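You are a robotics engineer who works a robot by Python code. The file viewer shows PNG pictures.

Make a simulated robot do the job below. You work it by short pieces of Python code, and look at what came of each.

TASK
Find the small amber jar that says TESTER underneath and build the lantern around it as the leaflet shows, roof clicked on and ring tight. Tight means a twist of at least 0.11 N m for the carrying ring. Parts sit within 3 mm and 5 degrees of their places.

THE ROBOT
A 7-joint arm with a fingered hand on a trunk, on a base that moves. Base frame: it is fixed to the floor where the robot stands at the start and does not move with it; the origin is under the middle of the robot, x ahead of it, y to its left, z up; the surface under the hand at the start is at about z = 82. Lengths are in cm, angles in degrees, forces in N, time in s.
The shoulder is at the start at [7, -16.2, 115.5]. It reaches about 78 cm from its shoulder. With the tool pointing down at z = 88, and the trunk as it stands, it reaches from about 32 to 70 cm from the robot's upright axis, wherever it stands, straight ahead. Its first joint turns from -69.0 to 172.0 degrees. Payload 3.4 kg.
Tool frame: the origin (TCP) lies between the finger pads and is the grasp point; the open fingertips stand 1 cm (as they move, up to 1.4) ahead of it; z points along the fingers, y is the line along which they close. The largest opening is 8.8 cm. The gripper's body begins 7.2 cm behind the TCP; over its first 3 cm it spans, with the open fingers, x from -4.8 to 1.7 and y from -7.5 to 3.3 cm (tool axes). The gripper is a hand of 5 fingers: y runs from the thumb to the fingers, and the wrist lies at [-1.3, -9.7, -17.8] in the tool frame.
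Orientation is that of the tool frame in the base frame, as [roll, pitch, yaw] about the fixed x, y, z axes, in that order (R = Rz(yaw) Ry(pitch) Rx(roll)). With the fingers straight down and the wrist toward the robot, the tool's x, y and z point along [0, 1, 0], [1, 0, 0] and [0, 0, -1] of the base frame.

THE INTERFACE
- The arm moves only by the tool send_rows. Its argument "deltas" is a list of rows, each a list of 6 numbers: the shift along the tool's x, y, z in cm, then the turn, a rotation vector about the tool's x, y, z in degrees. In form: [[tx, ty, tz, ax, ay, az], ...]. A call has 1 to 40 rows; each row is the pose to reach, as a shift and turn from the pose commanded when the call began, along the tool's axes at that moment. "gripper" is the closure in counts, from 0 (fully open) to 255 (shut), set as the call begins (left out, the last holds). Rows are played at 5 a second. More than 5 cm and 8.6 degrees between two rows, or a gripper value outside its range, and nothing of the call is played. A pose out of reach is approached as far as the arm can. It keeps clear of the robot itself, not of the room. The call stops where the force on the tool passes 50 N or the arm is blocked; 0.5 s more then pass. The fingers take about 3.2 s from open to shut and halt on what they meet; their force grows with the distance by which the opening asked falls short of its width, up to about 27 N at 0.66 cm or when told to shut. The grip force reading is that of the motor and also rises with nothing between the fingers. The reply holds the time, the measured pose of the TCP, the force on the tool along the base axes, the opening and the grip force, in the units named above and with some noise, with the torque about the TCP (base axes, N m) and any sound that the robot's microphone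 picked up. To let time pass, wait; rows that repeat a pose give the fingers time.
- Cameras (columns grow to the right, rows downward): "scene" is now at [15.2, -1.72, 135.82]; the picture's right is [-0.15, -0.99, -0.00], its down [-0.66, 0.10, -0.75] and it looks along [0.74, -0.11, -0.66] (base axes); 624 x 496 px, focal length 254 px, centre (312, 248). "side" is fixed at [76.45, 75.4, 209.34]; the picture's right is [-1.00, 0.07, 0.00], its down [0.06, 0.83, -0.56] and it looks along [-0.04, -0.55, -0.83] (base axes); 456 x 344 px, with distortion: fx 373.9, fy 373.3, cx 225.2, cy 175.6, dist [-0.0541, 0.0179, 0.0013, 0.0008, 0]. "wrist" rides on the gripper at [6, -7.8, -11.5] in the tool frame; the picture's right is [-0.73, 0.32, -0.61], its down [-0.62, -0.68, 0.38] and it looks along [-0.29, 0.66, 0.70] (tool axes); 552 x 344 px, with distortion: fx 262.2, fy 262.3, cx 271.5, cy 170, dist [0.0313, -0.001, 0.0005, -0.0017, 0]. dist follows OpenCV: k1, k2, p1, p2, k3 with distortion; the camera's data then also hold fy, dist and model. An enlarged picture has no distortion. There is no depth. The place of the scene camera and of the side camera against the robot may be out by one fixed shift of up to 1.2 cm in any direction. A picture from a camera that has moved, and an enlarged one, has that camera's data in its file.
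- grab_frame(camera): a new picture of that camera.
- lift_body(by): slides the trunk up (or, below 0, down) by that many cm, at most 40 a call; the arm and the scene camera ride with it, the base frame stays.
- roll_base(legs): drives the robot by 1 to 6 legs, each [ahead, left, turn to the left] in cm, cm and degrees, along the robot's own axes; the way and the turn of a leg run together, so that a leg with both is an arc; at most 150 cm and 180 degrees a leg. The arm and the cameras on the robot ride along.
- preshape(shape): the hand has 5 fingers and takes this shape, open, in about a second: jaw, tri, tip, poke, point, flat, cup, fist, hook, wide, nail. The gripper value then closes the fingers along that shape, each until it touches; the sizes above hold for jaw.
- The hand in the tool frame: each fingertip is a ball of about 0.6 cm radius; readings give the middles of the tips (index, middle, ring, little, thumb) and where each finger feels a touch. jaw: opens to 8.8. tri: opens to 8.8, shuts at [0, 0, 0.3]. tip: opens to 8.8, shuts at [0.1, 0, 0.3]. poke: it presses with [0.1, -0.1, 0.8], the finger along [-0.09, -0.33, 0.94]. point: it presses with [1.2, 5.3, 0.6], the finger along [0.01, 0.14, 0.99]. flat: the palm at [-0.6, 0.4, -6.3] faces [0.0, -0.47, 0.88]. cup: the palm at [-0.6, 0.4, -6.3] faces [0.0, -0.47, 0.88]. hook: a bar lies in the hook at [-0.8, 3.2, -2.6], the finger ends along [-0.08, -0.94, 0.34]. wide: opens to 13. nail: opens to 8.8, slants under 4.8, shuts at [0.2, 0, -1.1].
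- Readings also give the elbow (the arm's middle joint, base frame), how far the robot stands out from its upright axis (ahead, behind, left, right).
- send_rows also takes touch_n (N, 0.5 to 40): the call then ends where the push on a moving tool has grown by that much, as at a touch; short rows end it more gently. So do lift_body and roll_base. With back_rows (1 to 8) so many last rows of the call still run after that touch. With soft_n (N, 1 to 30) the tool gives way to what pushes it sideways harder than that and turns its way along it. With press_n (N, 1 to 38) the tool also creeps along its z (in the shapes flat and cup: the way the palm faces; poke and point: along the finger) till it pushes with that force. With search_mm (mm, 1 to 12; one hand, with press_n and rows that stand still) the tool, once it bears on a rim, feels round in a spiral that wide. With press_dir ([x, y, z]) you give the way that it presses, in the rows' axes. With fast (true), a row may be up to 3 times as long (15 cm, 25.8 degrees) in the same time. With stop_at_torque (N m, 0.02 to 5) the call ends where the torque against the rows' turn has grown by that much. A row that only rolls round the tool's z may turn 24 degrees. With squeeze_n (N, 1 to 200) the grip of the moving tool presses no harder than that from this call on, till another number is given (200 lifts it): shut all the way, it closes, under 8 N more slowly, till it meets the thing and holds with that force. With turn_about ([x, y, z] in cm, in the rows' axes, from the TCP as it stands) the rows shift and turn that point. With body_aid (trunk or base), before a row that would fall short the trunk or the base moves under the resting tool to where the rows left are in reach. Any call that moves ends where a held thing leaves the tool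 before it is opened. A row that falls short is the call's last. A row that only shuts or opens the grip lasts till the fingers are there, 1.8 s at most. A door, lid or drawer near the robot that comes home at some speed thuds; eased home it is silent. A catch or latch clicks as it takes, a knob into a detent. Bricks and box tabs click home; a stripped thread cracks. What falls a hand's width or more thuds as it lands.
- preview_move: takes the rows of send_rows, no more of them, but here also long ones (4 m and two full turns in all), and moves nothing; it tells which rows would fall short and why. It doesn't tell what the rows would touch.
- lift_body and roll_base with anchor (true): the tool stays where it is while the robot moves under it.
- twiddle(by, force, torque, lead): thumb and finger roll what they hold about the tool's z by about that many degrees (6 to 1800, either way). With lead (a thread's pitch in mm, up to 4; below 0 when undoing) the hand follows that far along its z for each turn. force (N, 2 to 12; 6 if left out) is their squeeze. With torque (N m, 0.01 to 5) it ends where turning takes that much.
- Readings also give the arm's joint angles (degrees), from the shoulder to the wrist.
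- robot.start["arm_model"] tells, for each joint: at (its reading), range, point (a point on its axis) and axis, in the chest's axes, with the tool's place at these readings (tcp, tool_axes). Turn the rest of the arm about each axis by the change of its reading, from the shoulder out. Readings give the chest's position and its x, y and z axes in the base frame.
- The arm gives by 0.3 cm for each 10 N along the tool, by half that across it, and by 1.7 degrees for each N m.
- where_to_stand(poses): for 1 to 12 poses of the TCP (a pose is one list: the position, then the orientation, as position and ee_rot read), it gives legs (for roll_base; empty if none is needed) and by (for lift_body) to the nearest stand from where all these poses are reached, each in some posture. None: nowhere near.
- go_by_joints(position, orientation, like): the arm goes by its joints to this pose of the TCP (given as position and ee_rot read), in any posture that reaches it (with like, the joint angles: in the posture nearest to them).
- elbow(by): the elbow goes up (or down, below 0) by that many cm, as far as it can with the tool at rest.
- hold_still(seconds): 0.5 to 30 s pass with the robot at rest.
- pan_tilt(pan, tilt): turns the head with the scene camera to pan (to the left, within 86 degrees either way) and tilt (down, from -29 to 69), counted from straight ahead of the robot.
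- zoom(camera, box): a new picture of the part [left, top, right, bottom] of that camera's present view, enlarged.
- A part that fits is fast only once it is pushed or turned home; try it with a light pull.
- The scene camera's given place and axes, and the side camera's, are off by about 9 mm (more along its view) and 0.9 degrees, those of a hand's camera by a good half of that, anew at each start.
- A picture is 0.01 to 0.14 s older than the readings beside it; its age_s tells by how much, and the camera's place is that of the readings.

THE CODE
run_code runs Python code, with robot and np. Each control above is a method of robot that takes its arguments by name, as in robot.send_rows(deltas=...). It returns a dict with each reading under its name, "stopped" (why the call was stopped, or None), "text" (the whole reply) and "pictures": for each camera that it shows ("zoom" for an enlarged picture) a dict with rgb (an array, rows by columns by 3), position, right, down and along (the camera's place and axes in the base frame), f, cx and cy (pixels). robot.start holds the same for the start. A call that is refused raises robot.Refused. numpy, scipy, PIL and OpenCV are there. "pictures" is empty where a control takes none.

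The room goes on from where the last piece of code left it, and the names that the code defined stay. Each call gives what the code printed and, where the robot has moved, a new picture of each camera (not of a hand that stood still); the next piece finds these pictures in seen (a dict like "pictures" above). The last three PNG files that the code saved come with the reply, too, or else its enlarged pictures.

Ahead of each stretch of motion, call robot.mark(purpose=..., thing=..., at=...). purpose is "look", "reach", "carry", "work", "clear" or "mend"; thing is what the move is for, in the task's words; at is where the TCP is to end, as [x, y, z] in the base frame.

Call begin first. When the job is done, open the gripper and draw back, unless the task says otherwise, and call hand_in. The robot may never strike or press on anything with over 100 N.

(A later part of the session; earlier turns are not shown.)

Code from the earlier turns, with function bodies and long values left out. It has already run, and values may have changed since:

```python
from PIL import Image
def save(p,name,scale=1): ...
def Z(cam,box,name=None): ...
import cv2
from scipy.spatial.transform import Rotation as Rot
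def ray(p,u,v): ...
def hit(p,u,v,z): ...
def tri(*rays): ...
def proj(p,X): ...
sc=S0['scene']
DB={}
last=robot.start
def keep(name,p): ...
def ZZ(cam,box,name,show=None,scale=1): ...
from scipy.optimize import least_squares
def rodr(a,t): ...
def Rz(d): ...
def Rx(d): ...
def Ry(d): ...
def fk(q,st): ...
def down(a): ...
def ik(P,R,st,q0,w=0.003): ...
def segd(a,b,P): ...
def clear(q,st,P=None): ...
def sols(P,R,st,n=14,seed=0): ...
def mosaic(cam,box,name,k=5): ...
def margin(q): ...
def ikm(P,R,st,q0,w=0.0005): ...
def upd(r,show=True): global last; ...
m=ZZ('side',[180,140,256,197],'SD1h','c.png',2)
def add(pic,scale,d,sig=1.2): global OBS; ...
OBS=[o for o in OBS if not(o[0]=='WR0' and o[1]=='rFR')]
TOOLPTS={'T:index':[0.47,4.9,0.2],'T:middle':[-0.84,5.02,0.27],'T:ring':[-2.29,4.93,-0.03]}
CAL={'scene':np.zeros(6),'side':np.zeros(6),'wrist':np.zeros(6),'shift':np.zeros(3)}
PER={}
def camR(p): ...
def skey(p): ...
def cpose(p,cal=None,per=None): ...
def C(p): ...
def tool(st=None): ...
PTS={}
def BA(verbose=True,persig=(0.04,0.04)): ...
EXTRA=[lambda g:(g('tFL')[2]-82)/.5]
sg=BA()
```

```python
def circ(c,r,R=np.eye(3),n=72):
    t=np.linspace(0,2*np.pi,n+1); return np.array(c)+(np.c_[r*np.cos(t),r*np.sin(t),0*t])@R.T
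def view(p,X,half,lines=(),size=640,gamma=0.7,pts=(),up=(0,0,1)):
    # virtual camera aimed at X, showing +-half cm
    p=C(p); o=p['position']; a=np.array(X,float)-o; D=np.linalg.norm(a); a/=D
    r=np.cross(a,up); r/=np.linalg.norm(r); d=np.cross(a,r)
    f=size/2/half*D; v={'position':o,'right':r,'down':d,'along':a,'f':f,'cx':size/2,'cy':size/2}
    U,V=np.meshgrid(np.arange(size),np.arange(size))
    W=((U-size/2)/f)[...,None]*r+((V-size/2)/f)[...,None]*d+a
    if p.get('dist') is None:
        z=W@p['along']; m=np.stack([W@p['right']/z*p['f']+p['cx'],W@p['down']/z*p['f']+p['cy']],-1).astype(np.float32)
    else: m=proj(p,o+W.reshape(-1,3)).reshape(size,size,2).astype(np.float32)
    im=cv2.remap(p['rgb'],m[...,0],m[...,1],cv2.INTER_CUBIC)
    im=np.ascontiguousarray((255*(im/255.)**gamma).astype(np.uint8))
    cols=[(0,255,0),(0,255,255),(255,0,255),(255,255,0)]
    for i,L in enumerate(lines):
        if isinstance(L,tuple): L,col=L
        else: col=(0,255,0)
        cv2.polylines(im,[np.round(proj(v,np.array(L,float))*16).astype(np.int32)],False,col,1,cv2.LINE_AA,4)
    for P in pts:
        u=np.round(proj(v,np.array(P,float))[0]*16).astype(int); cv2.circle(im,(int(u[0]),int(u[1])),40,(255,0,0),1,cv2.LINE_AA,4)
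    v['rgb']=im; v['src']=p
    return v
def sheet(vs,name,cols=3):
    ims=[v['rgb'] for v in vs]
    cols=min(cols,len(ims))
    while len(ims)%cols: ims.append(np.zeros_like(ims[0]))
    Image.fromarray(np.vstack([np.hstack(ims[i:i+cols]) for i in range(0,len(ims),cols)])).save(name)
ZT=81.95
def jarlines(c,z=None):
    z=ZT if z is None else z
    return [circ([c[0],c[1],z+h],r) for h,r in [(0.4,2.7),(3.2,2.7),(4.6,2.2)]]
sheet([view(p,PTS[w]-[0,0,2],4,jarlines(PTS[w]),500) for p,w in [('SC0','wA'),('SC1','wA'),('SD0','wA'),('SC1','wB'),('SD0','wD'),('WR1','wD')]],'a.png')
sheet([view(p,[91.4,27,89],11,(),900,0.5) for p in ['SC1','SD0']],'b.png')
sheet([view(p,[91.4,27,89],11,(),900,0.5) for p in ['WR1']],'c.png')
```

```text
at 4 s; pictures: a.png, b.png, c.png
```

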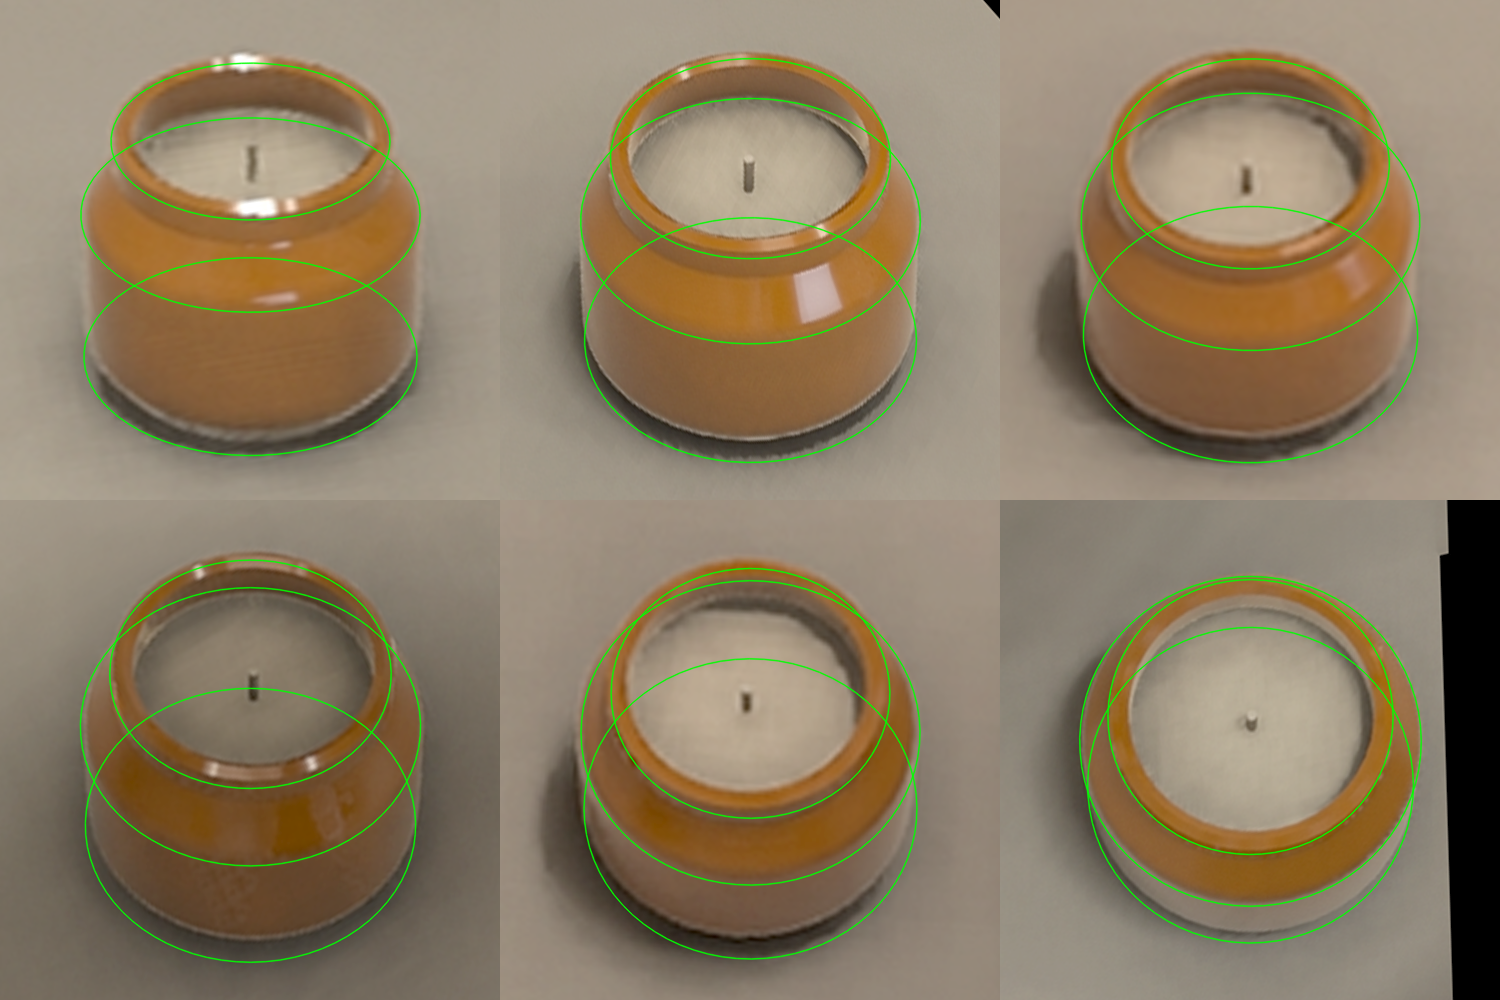

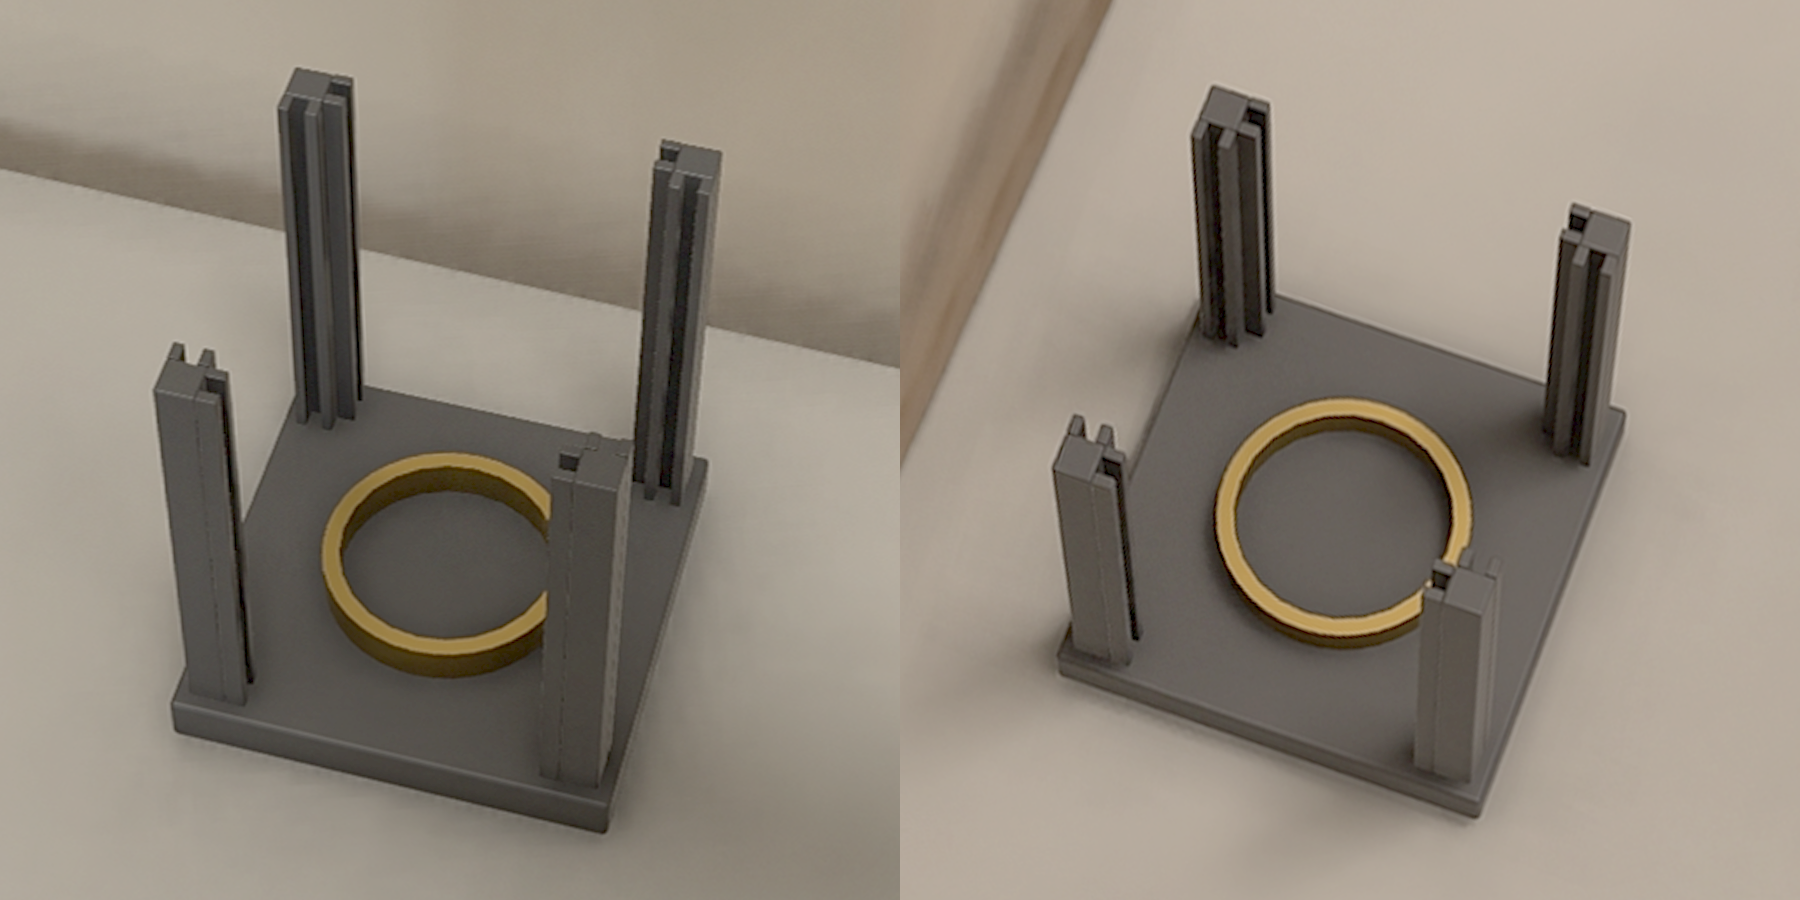

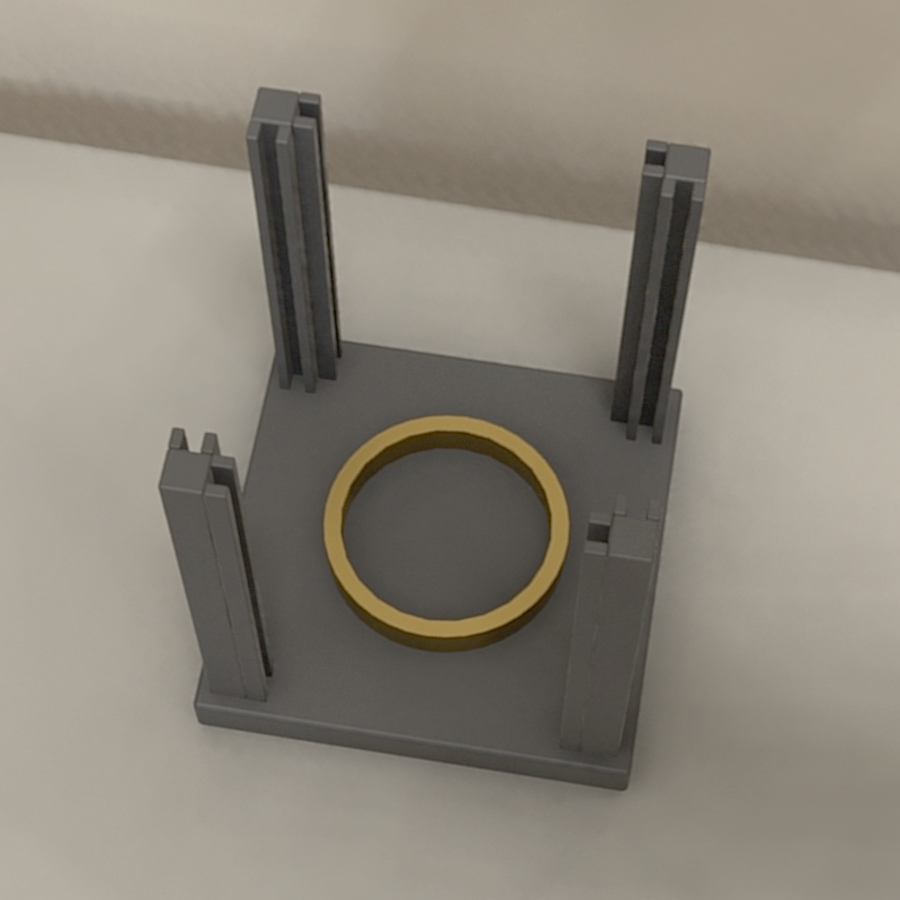

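```python
def addv(pic,v,d,off=(0,0),sig=1.0):
    dd={}
    for k,(a,b) in d.items():
        o,r=ray(v,a-off[0],b-off[1]); dd[k]=tuple(proj(v['src'],o+r*50)[0])
    add(pic,1,dd,sig)
v1,v2,v3=[view(p,[91.4,27,89],11,(),900,0.5) for p in ['SC1','SD0','WR1']]
addv('SC1',v1,dict(poBL=(296,68),piBL=(323,97),poBR=(721,152),piBR=(675,169),poFL=(154,388),piFL=(206,368),poFR=(619,490),piFR=(581,450),lFL=(172,703),lFR=(608,802),lBR=(708,460)))
addv('SD0',v2,dict(poBR=(1213,85),piBR=(1238,126),poFR=(1630,222),piFR=(1584,243),poBL=(1054,469),piBL=(1105,448),poFL=(1481,613),piFL=(1455,565),lFL=(1480,800),lBL=(1059,655),lFR=(1627,410)),(900,0))
addv('WR1',v3,dict(poBL=(259,88),piBL=(293,123),poBR=(711,149),piBR=(664,178),poFL=(160,486),piFL=(211,454),poFR=(653,559),piFR=(612,516),lFL=(195,703),lFR=(629,768),lBR=(683,390)))
def level(ks,s=.03):
    def e(g):
        z=np.array([g(k)[2] for k in ks]); return (z-z.mean())/s
    return e
EXTRA=[lambda g:(g('tFL')[2]-82)/.5,level([a+b for a in('po','pi') for b in('FL','FR','BL','BR')]),level(['lFL','lFR','lBR']),level(['rFL','rFR','rBL','rBR']),level(['wA','wB','wC','wD'])]
sg=BA()
for k in PTS: print(k,PTS[k],sg[k])
SGN={'FL':(-1,1),'FR':(-1,-1),'BL':(1,1),'BR':(1,-1)}
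def fitL(sfx=''):
    def f(x):
        o=[]
        for k,s in SGN.items():
            for pre,h,z in(('po',x[3],x[6]),('pi',x[4],x[6]),('l',x[5],x[7])):
                if pre+k+sfx in PTS: o.append(np.r_[x[:2],z]+Rz(x[2])@[s[0]*(h+x[8]),s[1]*(h-x[8]),0]-PTS[pre+k+sfx])
        return np.concatenate(o)
    s=least_squares(f,[91,27,-3,5,4,5.5,94,83,0]); print('cx cy yaw out in plate ztop zplate asym',s.x,'rms',s.fun.std()); return s.x
LX=fitL()
```

```text
scene [ 0.39  0.08  0.27  0.09 -0.36 -0.31] +- [0.42 0.39 0.46 0.1  0.15 0.1 ]
side [ 0.15 -0.53  0.91  0.38 -0.15  0.42] +- [0.38 0.26 0.26 0.11 0.15 0.13]
wrist [ 0.11 -0.07 -0.2  -0.08  0.11 -0.15] +- [0.08 0.08 0.28 0.18 0.16 0.12]
shift [ 0.   -0.27 -0.1 ] +- [0.41 0.41 0.41]
SC0 10 rms 0.4 [] [ 0.01 -0.01  0.01  0.01  0.    0.  ]
SC1 18 rms 0.62 [('tBL', array([-2.5, -0.7]))] [-0.    0.01 -0.01 -0.01 -0.01 -0.  ]
SD0 24 rms 0.5 [] None
WR0 4 rms 0.31 [] [-0.02  0.01 -0.   -0.01 -0.01 -0.  ]
WR1 18 rms 0.47 [] [ 0.03 -0.01  0.    0.01  0.02  0.  ]
tFL [42.81 52.26 81.89] [0.19 0.13 0.3 ]
tBL [104.27  48.4   81.89] [0.31 0.19 0.3 ]
tFR [ 35.2  -67.06  81.89] [0.31 0.4  0.3 ]
tBR [ 96.84 -71.03  81.89] [0.46 0.43 0.3 ]
wA [ 81.32 -31.48  86.33] [0.34 0.24 0.3 ]
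wB [87.04  1.36 86.33] [0.31 0.16 0.3 ]
wC [77.1   1.05 86.33] [0.29 0.15 0.3 ]
wD [76.04 13.66 86.33] [0.27 0.13 0.3 ]
rFR [ 52.56 -24.03  82.97] [0.28 0.22 0.3 ]
rFL [ 49.9  -12.8   82.97] [0.26 0.2  0.3 ]
rBR [ 63.7  -21.31  82.98] [0.29 0.21 0.3 ]
stud [ 56.71 -17.18  89.21] [0.27 0.19 0.3 ]
fBL [70.93 35.67 82.41] [0.24 0.13 0.35]
lFL [86.01 32.95 83.62] [0.27 0.13 0.31]
lFR [85.59 21.76 83.63] [0.28 0.13 0.31]
lTR [ 63.71  -5.79 108.42] [0.27 0.13 0.23]
rBL [ 60.85 -10.23  82.97] [0.28 0.18 0.3 ]
poBL [96.81 32.14 95.5 ] [0.29 0.13 0.27]
piBL [95.92 31.23 95.51] [0.29 0.13 0.27]
poBR [96.37 21.65 95.5 ] [0.3  0.13 0.27]
piBR [95.48 22.6  95.52] [0.3  0.13 0.27]
poFL [86.39 32.58 95.51] [0.27 0.12 0.27]
piFL [87.27 31.64 95.5 ] [0.27 0.12 0.27]
poFR [85.95 22.1  95.5 ] [0.27 0.11 0.27]
piFR [86.82 23.05 95.52] [0.28 0.11 0.27]
lBR [96.65 21.23 83.62] [0.32 0.15 0.31]
cx cy yaw out in plate ztop zplate asym [91.37 27.12 -2.59  5.23  4.32  5.59 95.51 83.62 -0.01] rms 0.023649422870807405
at 4 s; pictures: none, as the robot has not moved
```

```python
from scipy.spatial.transform import Slerp
from scipy.ndimage import gaussian_filter1d
def stand(st=None):
    st=last if st is None else st
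    c=st['chest position']; return (c[0],c[1]+0.16,st['robot x, y, heading'][2],c[2])
def path(wps,step=4.2,ang=7.8,blend=0.6,start=None,ease=True):
    P0,R0=tool() if start is None else start
    Ps=[P0]+[np.array(w[0],float) for w in wps]; Rs=[R0]+[w[1] for w in wps]
    L=[max(np.linalg.norm(Ps[i+1]-Ps[i])/step,np.degrees(Rot.from_matrix(Rs[i].T@Rs[i+1]).magnitude())/ang,1e-3) for i in range(len(wps))]
    s=np.r_[0,np.cumsum(L)]; N=max(int(s[-1]*20),40); t=np.linspace(0,s[-1],N)
    P=np.stack([np.interp(t,s,np.array(Ps)[:,k]) for k in range(3)],1)
    Q=Slerp(s,Rot.from_matrix(Rs))(np.clip(t,0,s[-1])).as_quat()
    for i in range(1,N):
        if Q[i]@Q[i-1]<0: Q[i]*=-1
    X=np.c_[P,Q]
    if blend and len(wps)>1:
        E=np.r_[2*X[0]-X[:0:-1],X,2*X[-1]-X[-2::-1]]
        X=gaussian_filter1d(E,min(blend*N/s[-1],N/5),axis=0)[N-1:2*N-1]
    n=max(1,int(np.ceil(s[-1])))
    w=np.ones(n)
    if ease and s[-1]>1.5:
        w=np.r_[.5,np.ones(max(int(np.ceil(s[-1]-1.4)),0)),.6,.3]
    u=np.cumsum(w)/w.sum()*s[-1]
    Y=np.stack([np.interp(u,t,X[:,k]) for k in range(7)],1)
    return [(y[:3],Rot.from_quat(y[3:]).as_matrix()) for y in Y]
def rows(poses,start=None):
    P0,R0=tool() if start is None else start
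    return [[float(x) for x in np.r_[R0.T@(P-P0),np.degrees(Rot.from_matrix(R0.T@R).as_rotvec())]] for P,R in poses]
def brief(r=None):
    r=last if r is None else r
    skip=('trunk travel','stands out','chest axes','head pan','shape')
    print('\n'.join(l for l in r['text'].split('\n') if not l.startswith(skip)))
    print('stopped:',r['stopped'],'| leaflet clearance',clear(np.array(r['joint angles']),stand(r)).round(1))
def go(wps,step=4.2,ang=7.8,blend=0.6,quiet=False,**kw):
    rw=rows(path(wps,step,ang,blend)); assert len(rw)<=40,len(rw)
    r=upd(robot.send_rows(deltas=rw,**kw),False)
    if not quiet: brief()
    return r
def pv(wps,step=4.2,ang=7.8,blend=0.6):
    rw=rows(path(wps,step,ang,blend)); r=robot.preview_move(deltas=rw); print(len(rw),'rows:',r['text']); return r
def sim(poses,q=None,st=None,every=3):
    q=np.array(last['joint angles']) if q is None else q; st=stand() if st is None else st
    for i,(P,R) in enumerate(poses):
        q,e=ikm(P,R,st,q,0.003)
        if i%every==0 or i==len(poses)-1: print(i,P.round(1),q.round(0),round(e,2),'elb',fk(q,st)[2][3].round(0),clear(q,st).round(1))
    return q
JX=-0.3
def jarTCP(w,R,z): return np.r_[(PTS[w]-R@[JX,0,0])[:2],z]
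RJ=down(105)
W=[([79.5,14.5,112],down(95)),(jarTCP('wD',RJ,100)+[1.5,0,0],RJ),(jarTCP('wD',RJ,91),RJ)]
r=pv(W); print({k:v for k,v in r.items() if k!='text'})
q=sim(path(W))
```

```text
16 rows: every row is in reach
fingertips at the last pose, as now bent (base frame): [[73.8, 18.1, 90.9], [75.1, 18.5, 90.8], [76.4, 18.9, 91.1], [77.7, 19.0, 92.7], [76.8, 8.6, 91.0]]
{'stopped': None, 'every row is in reach': '', 'fingertips at the last pose, as now bent (base frame)': [[73.8, 18.1, 90.9], [75.1, 18.5, 90.8], [76.4, 18.9, 91.1], [77.7, 19.0, 92.7], [76.8, 8.6, 91.0]], 'pictures': {}}
0 [ 75.5  21.4 126.6] [ 145.   43. -119.  122.   93.  -67.   72.] 0.0 elb [ 66. -11. 146.] [21.7 31.2 22.8 28.1 17.6]
3 [ 76.9  19.  121.6] [ 138.   55. -123.  124.   92.  -54.   43.] 0.0 elb [ 67. -15. 141.] [20.7 26.8 19.2 23.1 14.1]
6 [ 78.3  16.6 116.5] [ 127.   63. -121.  119.  104.  -48.    1.] 0.0 elb [ 68. -18. 136.] [18.9 23.1 16.2 18.5 12.7]
9 [ 79.1  14.5 110.5] [ 113.   65. -118.  110.  119.  -49.  -38.] 0.0 elb [ 69. -18. 132.] [17.  19.5 13.2 14.4 13.1]
12 [77.  13.6 98.7] [  96.   63. -120.  107.  118.  -38.  -56.] 0.0 elb [ 70. -17. 128.] [14.2 12.5  9.2  6.3 11.5]
15 [75.7 13.6 91. ] [  84.   59. -121.  103.  118.  -29.  -63.] 0.0 elb [ 71. -15. 124.] [11.5  8.5 10.   6.3 13.3]
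at 4 s; pictures: scene, wrist, side
```

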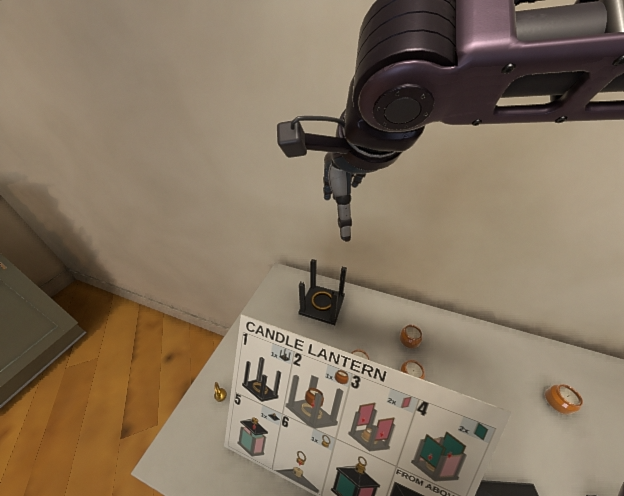

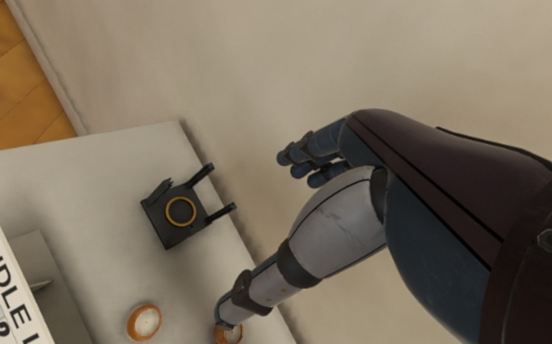

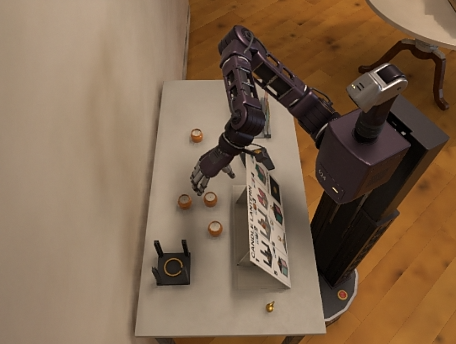

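```python
robot.mark(purpose='reach',thing='small amber jar',at=jarTCP('wD',RJ,84.8).tolist())
go([([79.5,14.5,112],down(95)),(jarTCP('wD',RJ,98)+[1.0,0,0],RJ)])
m=mosaic('wrist',[0,0,400,344],'WR2',3); save(m,'a.png')
m=mosaic('side',[170,150,260,250],'SD2h',6); save(m,'b.png',1.5)
```

```text
t: 7.9
position: [76.53, 13.51, 98.08]
ee_rot: [179.9, 0.0, -165.2]
ft_force: [0.0, 0.1, 0.0]
ft_torque: [0.01, 0.01, -0.01]
opening: 8.76
finger_force: 0.1
fingertips: [[0.47, 4.9, 0.2], [-0.84, 5.02, 0.27], [-2.29, 4.93, -0.03], [-3.59, 4.76, -1.61], [0.03, -4.95, 0.13]]
joint angles: [94.2, 62.9, -118.7, 107.9, 116.7, -38.5, -55.1]
elbow: [69.48, -16.77, 127.0]
joints allow a turn about the tool's z of: [20.0, -150.0]
robot x, y, heading: [30.38, 12.21, 25.0]
chest position: [30.76, 11.76, 127.1]
stopped: None | leaflet clearance [13.7 11.8  8.9  5.8 11.1]
at 8 s; pictures: scene, wrist, side, a.png, b.png
```

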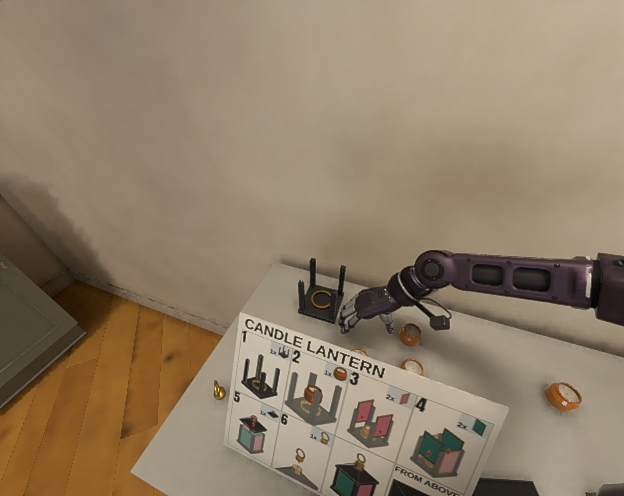

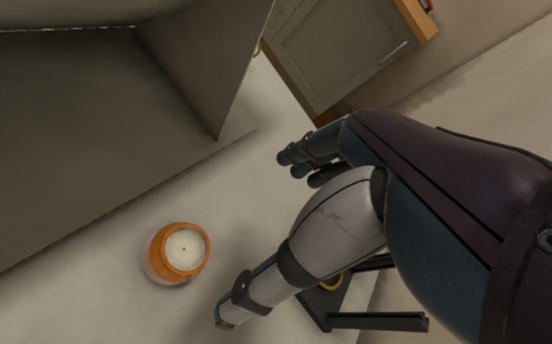

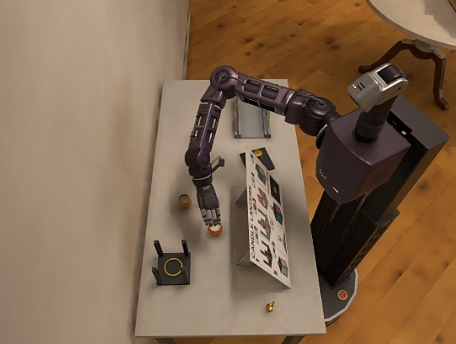

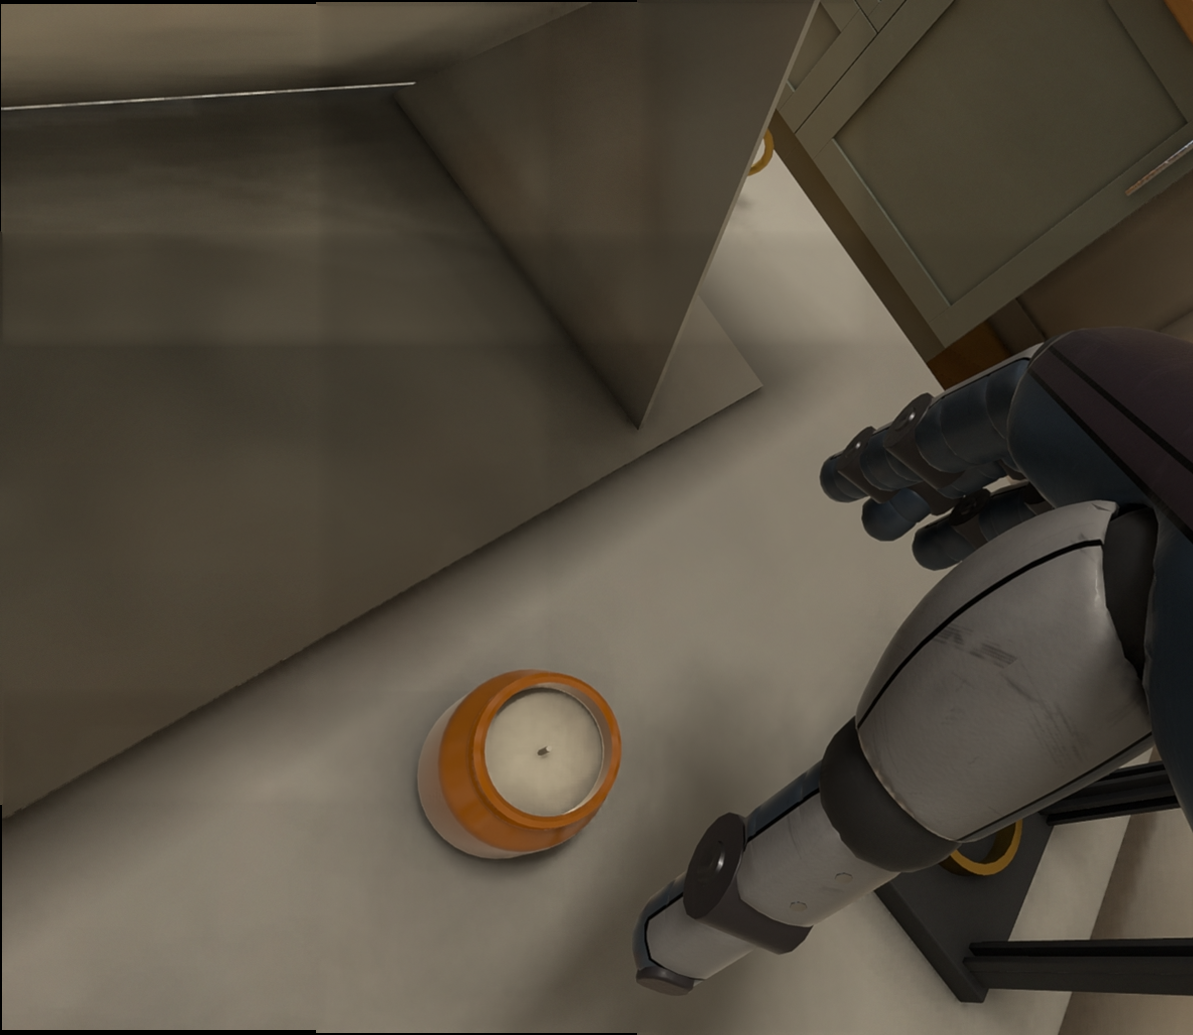

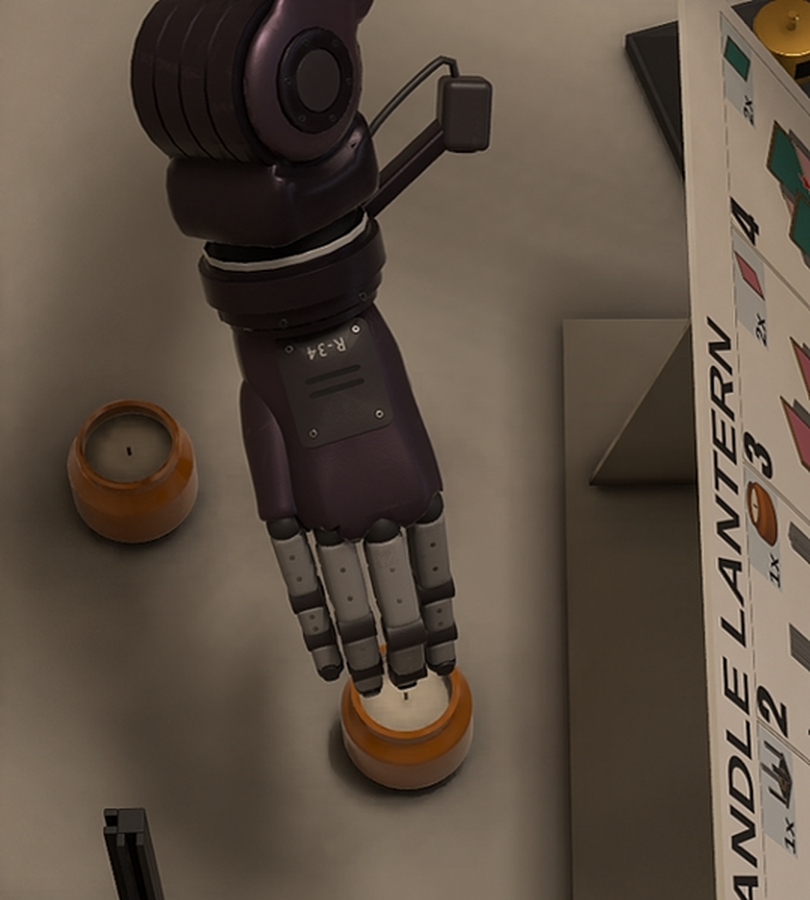

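```python
print(proj(C('WR2'),[PTS['wD'],PTS['fBL'],PTS['lFR']]))
add('WR2',1,dict(wD=(548,749),fBL=(763,386)))
add('SD2h',1.5,{'H:s1':(379,413),'H:s2':(313,433),'H:s3':(355,328),'H:s4':(289,348)})
sg=BA()
for k in ['wD','H:s1','H:s2','H:s3','H:s4','poFL','tFL']: print(k,PTS[k],sg[k])
m=mosaic('scene',[270,250,460,385],'SC2',6)
def hp(pic,k):
    P,R=tool(DB[pic]['state']); return P+R@PTS[k]
HS=['H:s1','H:s2','H:s3','H:s4']
vs=[view(p,hp(p,'H:s1')/2+hp(p,'H:s4')/2,4,(),500,0.5,[hp(p,k) for k in HS]) for p in ['SD0','SC2']]
sheet(vs,'a.png')
def check(pic,ks,half=1.0,size=240,gamma=0.55):
    return [view(pic,hp(pic,k) if k[1]==':' else PTS[k],half,(),size,gamma,[hp(pic,k) if k[1]==':' else PTS[k]]) for k in ks]
KS=['poBL','poBR','poFL','poFR','lFL','lFR','wB','wC','tBL']
vc=check('SC2',KS)+check('WR2',['wD','fBL','lFR']); sheet(vc,'b.png',6)
```

```text
[[543.4  752.  ]
 [761.36 386.78]
 [821.76 796.9 ]]
scene [ 0.37  0.08  0.23  0.12 -0.39 -0.3 ] +- [0.41 0.39 0.43 0.09 0.14 0.08]
side [ 0.32 -0.61  0.85  0.34 -0.19  0.44] +- [0.2  0.21 0.22 0.1  0.1  0.11]
wrist [ 0.08 -0.06 -0.29 -0.02  0.11 -0.12] +- [0.08 0.08 0.11 0.13 0.15 0.1 ]
shift [-0.01 -0.25 -0.09] +- [0.41 0.41 0.41]
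SC0 10 rms 0.4 [] [ 0.   -0.01  0.01  0.01  0.    0.  ]
SC1 18 rms 0.62 [('tBL', array([-2.5, -0.7]))] [-0.    0.01 -0.01 -0.01 -0.   -0.  ]
SD0 24 rms 0.5 [] None
SD1h 4 rms 0.09 [] None
SD2h 4 rms 0.12 [] None
WR0 4 rms 0.31 [] [-0.02  0.01 -0.   -0.01 -0.01 -0.  ]
WR1 18 rms 0.49 [] [ 0.03 -0.01  0.    0.01  0.02  0.  ]
WR2 2 rms 0.12 [] [-0.01 -0.   -0.    0.   -0.    0.  ]
wD [75.99 13.73 86.42] [0.06 0.07 0.15]
H:s1 [ 0.22  0.   -9.7 ] [0.06 0.06 0.18]
H:s2 [-2.21 -0.01 -9.67] [0.06 0.06 0.18]
H:s3 [  0.23  -2.52 -11.47] [0.06 0.07 0.18]
H:s4 [ -2.2   -2.51 -11.5 ] [0.07 0.07 0.18]
poFL [86.33 32.63 95.6 ] [0.07 0.09 0.13]
tFL [42.77 52.31 81.98] [0.1  0.11 0.14]
at 8 s; pictures: a.png, b.png
```

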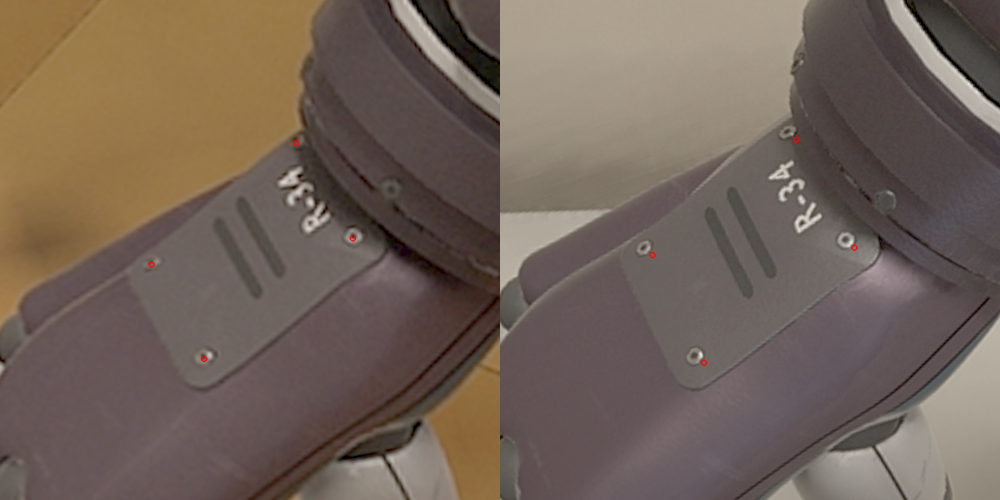

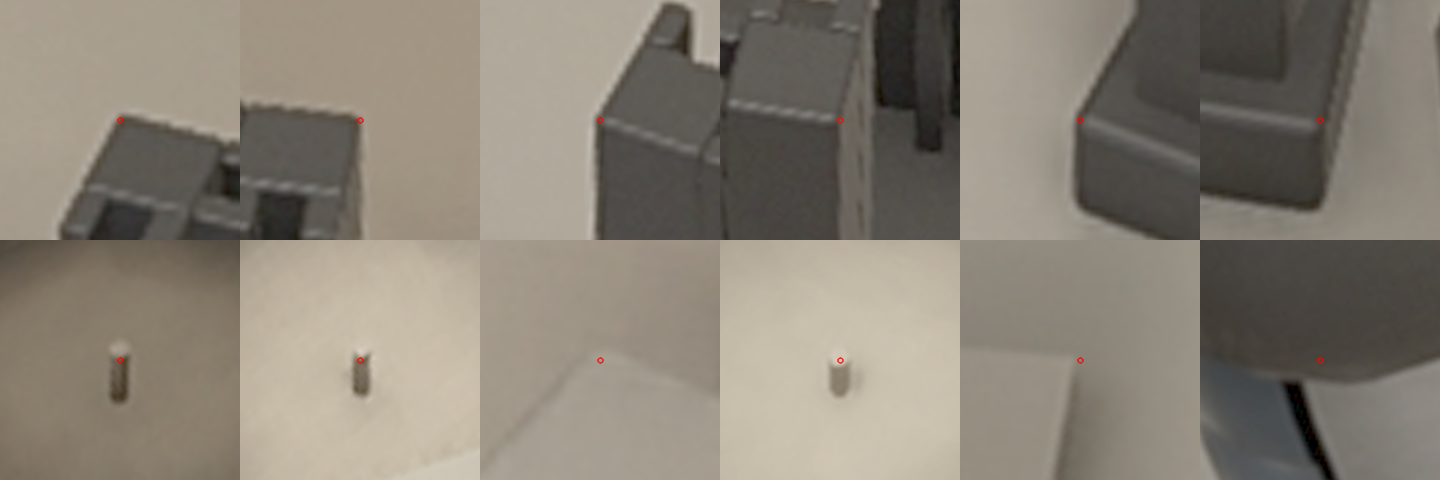

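```python
addv('SD0',vs[0],{'H:s1':(205,356),'H:s2':(152,262),'H:s3':(353,235)},sig=.6)
addv('SC2',vs[1],{'H:s1':(695,356),'H:s2':(644,248),'H:s3':(846,240),'H:s4':(787,132)},(500,0),sig=.6)
for i,(k,uv) in enumerate([('poBL',(120,117)),('poBR',(360,118)),('poFL',(600,120)),('poFR',(839,118)),('lFL',(1079,120)),('lFR',(1319,127))]): addv('SC2',vc[i],{k:uv},(240*i,0),.8)
sg=BA(False); print(PTS['wD'],PTS['tFL'])
g=jarTCP('wD',RJ,84.8)
go([(g+[0,0,5],RJ),(g,RJ)],step=3,gripper=35,quiet=True)
print(last['position'],last['opening'],last['ft_force'],last['stopped'])
def still(n=3,quiet=False,**kw):
    r=upd(robot.send_rows(deltas=[[0.]*6]*n,**kw),False)
    if not quiet: brief()
    return r
if last['stopped'] is None: still(1,gripper=255,squeeze_n=12)
m=mosaic('wrist',[130,100,340,300],'WR3',3); save(m,'a.png',1.5)
m=mosaic('side',[180,190,256,247],'SD3h',6); save(m,'b.png',2)
```

```text
[76.   13.72 86.39] [42.7  52.31 81.94]
[75.75, 13.68, 84.86] 7.66 [-0.2, -0.4, -0.2] None
t: 11.8
position: [75.74, 13.7, 84.87]
ee_rot: [-179.8, 0.1, -164.7]
ft_force: [-0.7, 1.4, 0.3]
mean force: [-0.08, 0.13, -0.06]
ft_torque: [-0.01, 0.0, 0.0]
opening: 4.5
finger_force: 11.7
fingertips: [[0.47, 2.79, 0.38], [-0.87, 2.97, 0.23], [-2.32, 2.41, -0.01], [-3.53, 2.52, -1.06], [0.03, -3.09, 0.3]]
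touch: [[0.44, 2.47, 0.31], [-0.82, 2.56, 0.3], [-2.1, 1.98, -0.05], -, [0.0, -2.68, 0.32]]
joint angles: [70.7, 54.0, -114.4, 92.5, 119.8, -27.1, -70.9]
elbow: [70.32, -13.35, 119.52]
joints allow a turn about the tool's z of: [10.0, -150.0]
robot x, y, heading: [30.38, 12.21, 25.0]
chest position: [30.66, 11.6, 127.42]
stopped: None | leaflet clearance [ 7.9  6.1 11.7  9.3 16.3]
at 12 s; pictures: scene, wrist, side, a.png, b.png
```

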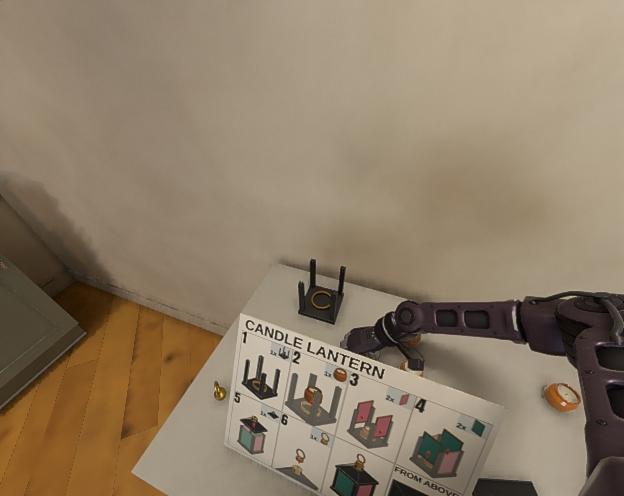

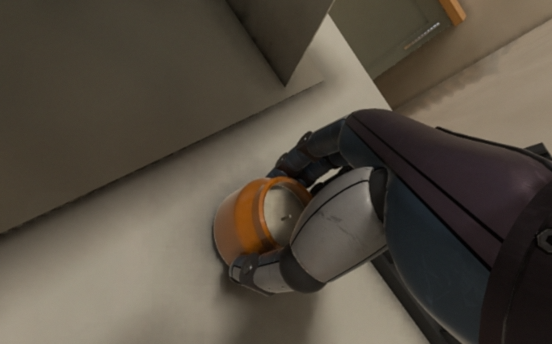

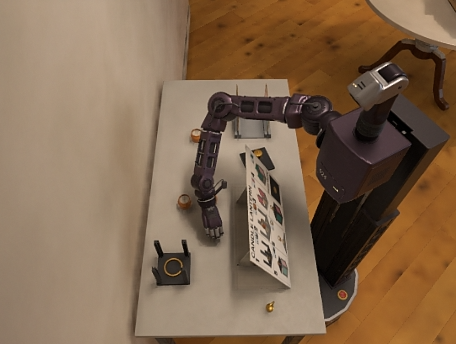

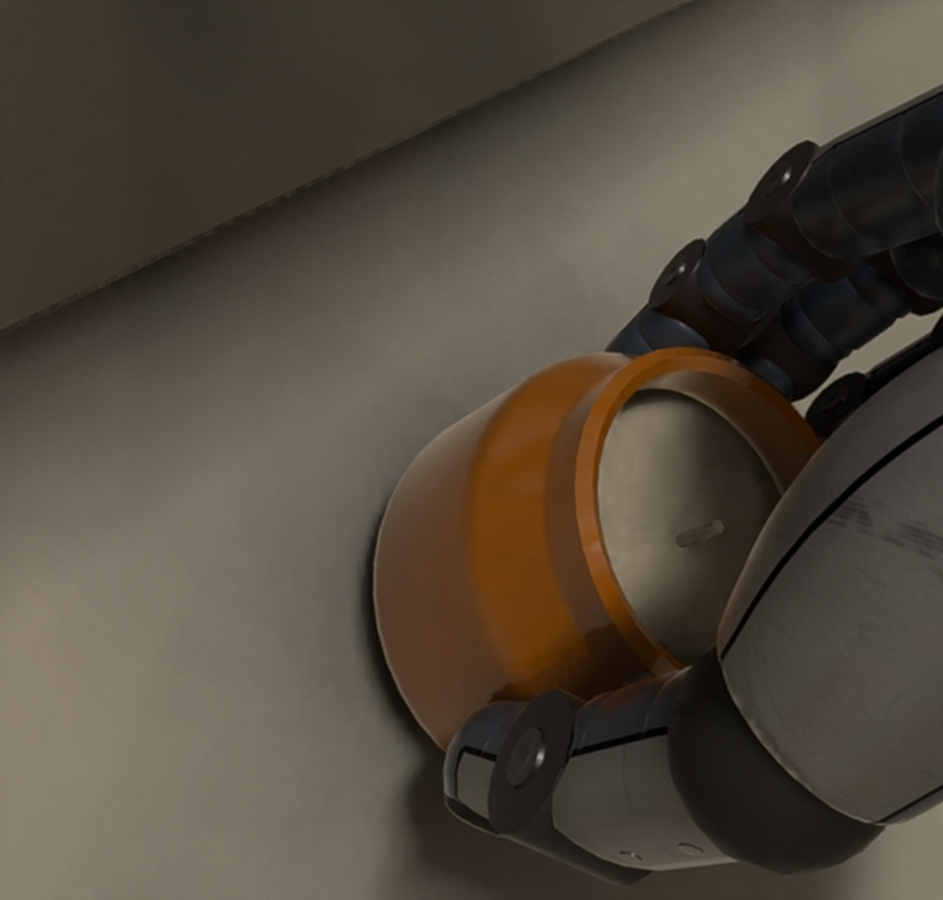

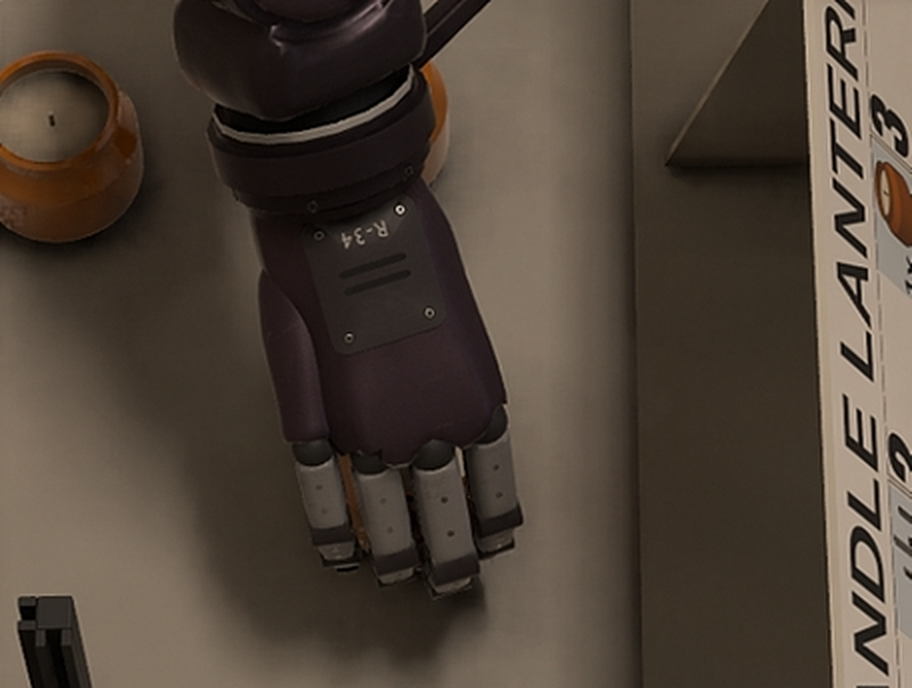

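```python
add('SD3h',2,{'H:s1':(430,313),'H:s2':(349,338),'H:s3':(400,210),'H:s4':(319,235)})
GD=tool()
def RfromZX(z,x):
    z=np.array(z,float);z/=np.linalg.norm(z);x=np.array(x,float);x-=z*(x@z);x/=np.linalg.norm(x);return np.c_[x,np.cross(z,x),z]
def tiltto(R,z):
    z=np.array(z,float);z/=np.linalg.norm(z); a=np.cross(R[:,2],z); return rodr(a/np.linalg.norm(a),np.arccos(R[:,2]@z))@R
camS=C('SC2')['position']
for P,z in [([75,12,115],(-.8,.58,-.12)),([76,10,114],(-.88,.45,-.15))]:
    Rs=tiltto(RJ,z); d=camS-P; d/=np.linalg.norm(d)
    print('obliq',np.degrees(np.arccos(d@Rs[:,2])),proj(C(sc if 0 else keep('tmp',seen['scene'])|{'cam':'scene'}),np.array(P,float)))
    W=[(GD[0]+[0.5,0,8],RJ),([79,13,101],Slerp([0,1],Rot.from_matrix([RJ,Rs]))(.2).as_matrix()),(P,Rs)]
    sim(path(W)); pv(W)
```

```text
obliq 59.551876184622245 [[388.44 285.89]]
0 [75.9 13.7 86.8] [  74.   55. -115.   95.  119.  -28.  -68.] 0.0 elb [ 71. -14. 121.] [ 9.   6.9 11.2  8.4 15.4]
3 [78.  13.3 98. ] [  82.   63. -107.   95.  134.  -48.  -72.] 0.0 elb [ 70. -17. 124.] [12.2 11.9 11.4  8.9 13.9]
6 [ 78.   12.8 104.4] [ 72.  63. -90.  83. 153. -68. -77.] 0.0 elb [ 69. -17. 122.] [11.1 12.5 12.8 13.1 13.6]
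9 [ 76.7  12.4 109. ] [ 55.  62. -68.  79. 163. -80. -70.] 0.39 elb [ 68. -17. 119.] [ 8.7 10.1 13.  14.  10.2]
12 [ 75.4  12.1 113.6] [ 27.  54. -29.  86. 163. -80. -51.] 2.22 elb [ 64. -17. 112.] [ 5.1  5.2 12.3 12.4  6.7]
14 [ 75.  12. 115.] [ 22.  50. -20.  87. 163. -80. -45.] 2.15 elb [ 63. -16. 109.] [ 3.9  3.7 12.3 12.1  6.5]
15 rows: would fall short: row 11, 12, 13, 14, 15 (row 11: joint 5, 6 at its end (1 is at the shoulder); short by 1.5 cm and 7.0 degrees; the last pose is in reach with the trunk moved by -5.0 cm; with body_aid the robot looks for a place from which the rows are in reach)
fingertips at the last pose, as now bent (base frame): [[75.3, 13.3, 117.4], [76.1, 14.2, 116.6], [76.9, 14.5, 115.3], [78.5, 14.7, 114.7], [73.8, 10.2, 112.6]]
obliq 57.16572305466496 [[399.9  288.02]]
0 [75.9 13.7 87. ] [  74.   56. -115.   95.  119.  -28.  -68.] 0.0 elb [ 71. -14. 121.] [ 9.1  6.9 11.2  8.4 15.4]
3 [78.2 13.2 98.9] [  83.   62. -106.   93.  136.  -51.  -71.] 0.0 elb [ 70. -16. 125.] [12.3 12.5 11.7  9.8 14.3]
6 [ 78.1  12.1 104.9] [ 74.  61. -92.  79. 154. -74. -73.] 0.0 elb [ 70. -16. 123.] [10.9 12.8 13.4 14.6 13.4]
9 [ 77.   11.  109.5] [ 56.  63. -70.  81. 163. -80. -62.] 2.89 elb [ 68. -18. 119.] [ 9.3 10.5 12.4 14.3  8.7]
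12 [ 76.1  10.1 113.5] [ 28.  57. -31.  87. 163. -80. -42.] 4.96 elb [ 64. -18. 113.] [ 6.   6.1 11.9 13.6  6.2]
13 [ 76.  10. 114.] [ 26.  55. -27.  88. 163. -80. -39.] 5.01 elb [ 64. -18. 112.] [ 5.6  5.6 12.  13.6  6.3]
14 rows: would fall short: row 9, 10, 11, 12, 13, 14 (row 9: joint 5, 6 at its end (1 is at the shoulder); short by 0.8 cm and 4.0 degrees; the last pose is in reach with the trunk moved by -25.0 cm; with body_aid the robot looks for a place from which the rows are in reach)
fingertips at the last pose, as now bent (base frame): [[76.2, 11.7, 116.1], [76.8, 12.5, 115.1], [77.5, 12.8, 113.8], [79.0, 13.1, 113.1], [74.9, 7.7, 111.9]]
at 12 s; pictures: scene, wrist, side
```

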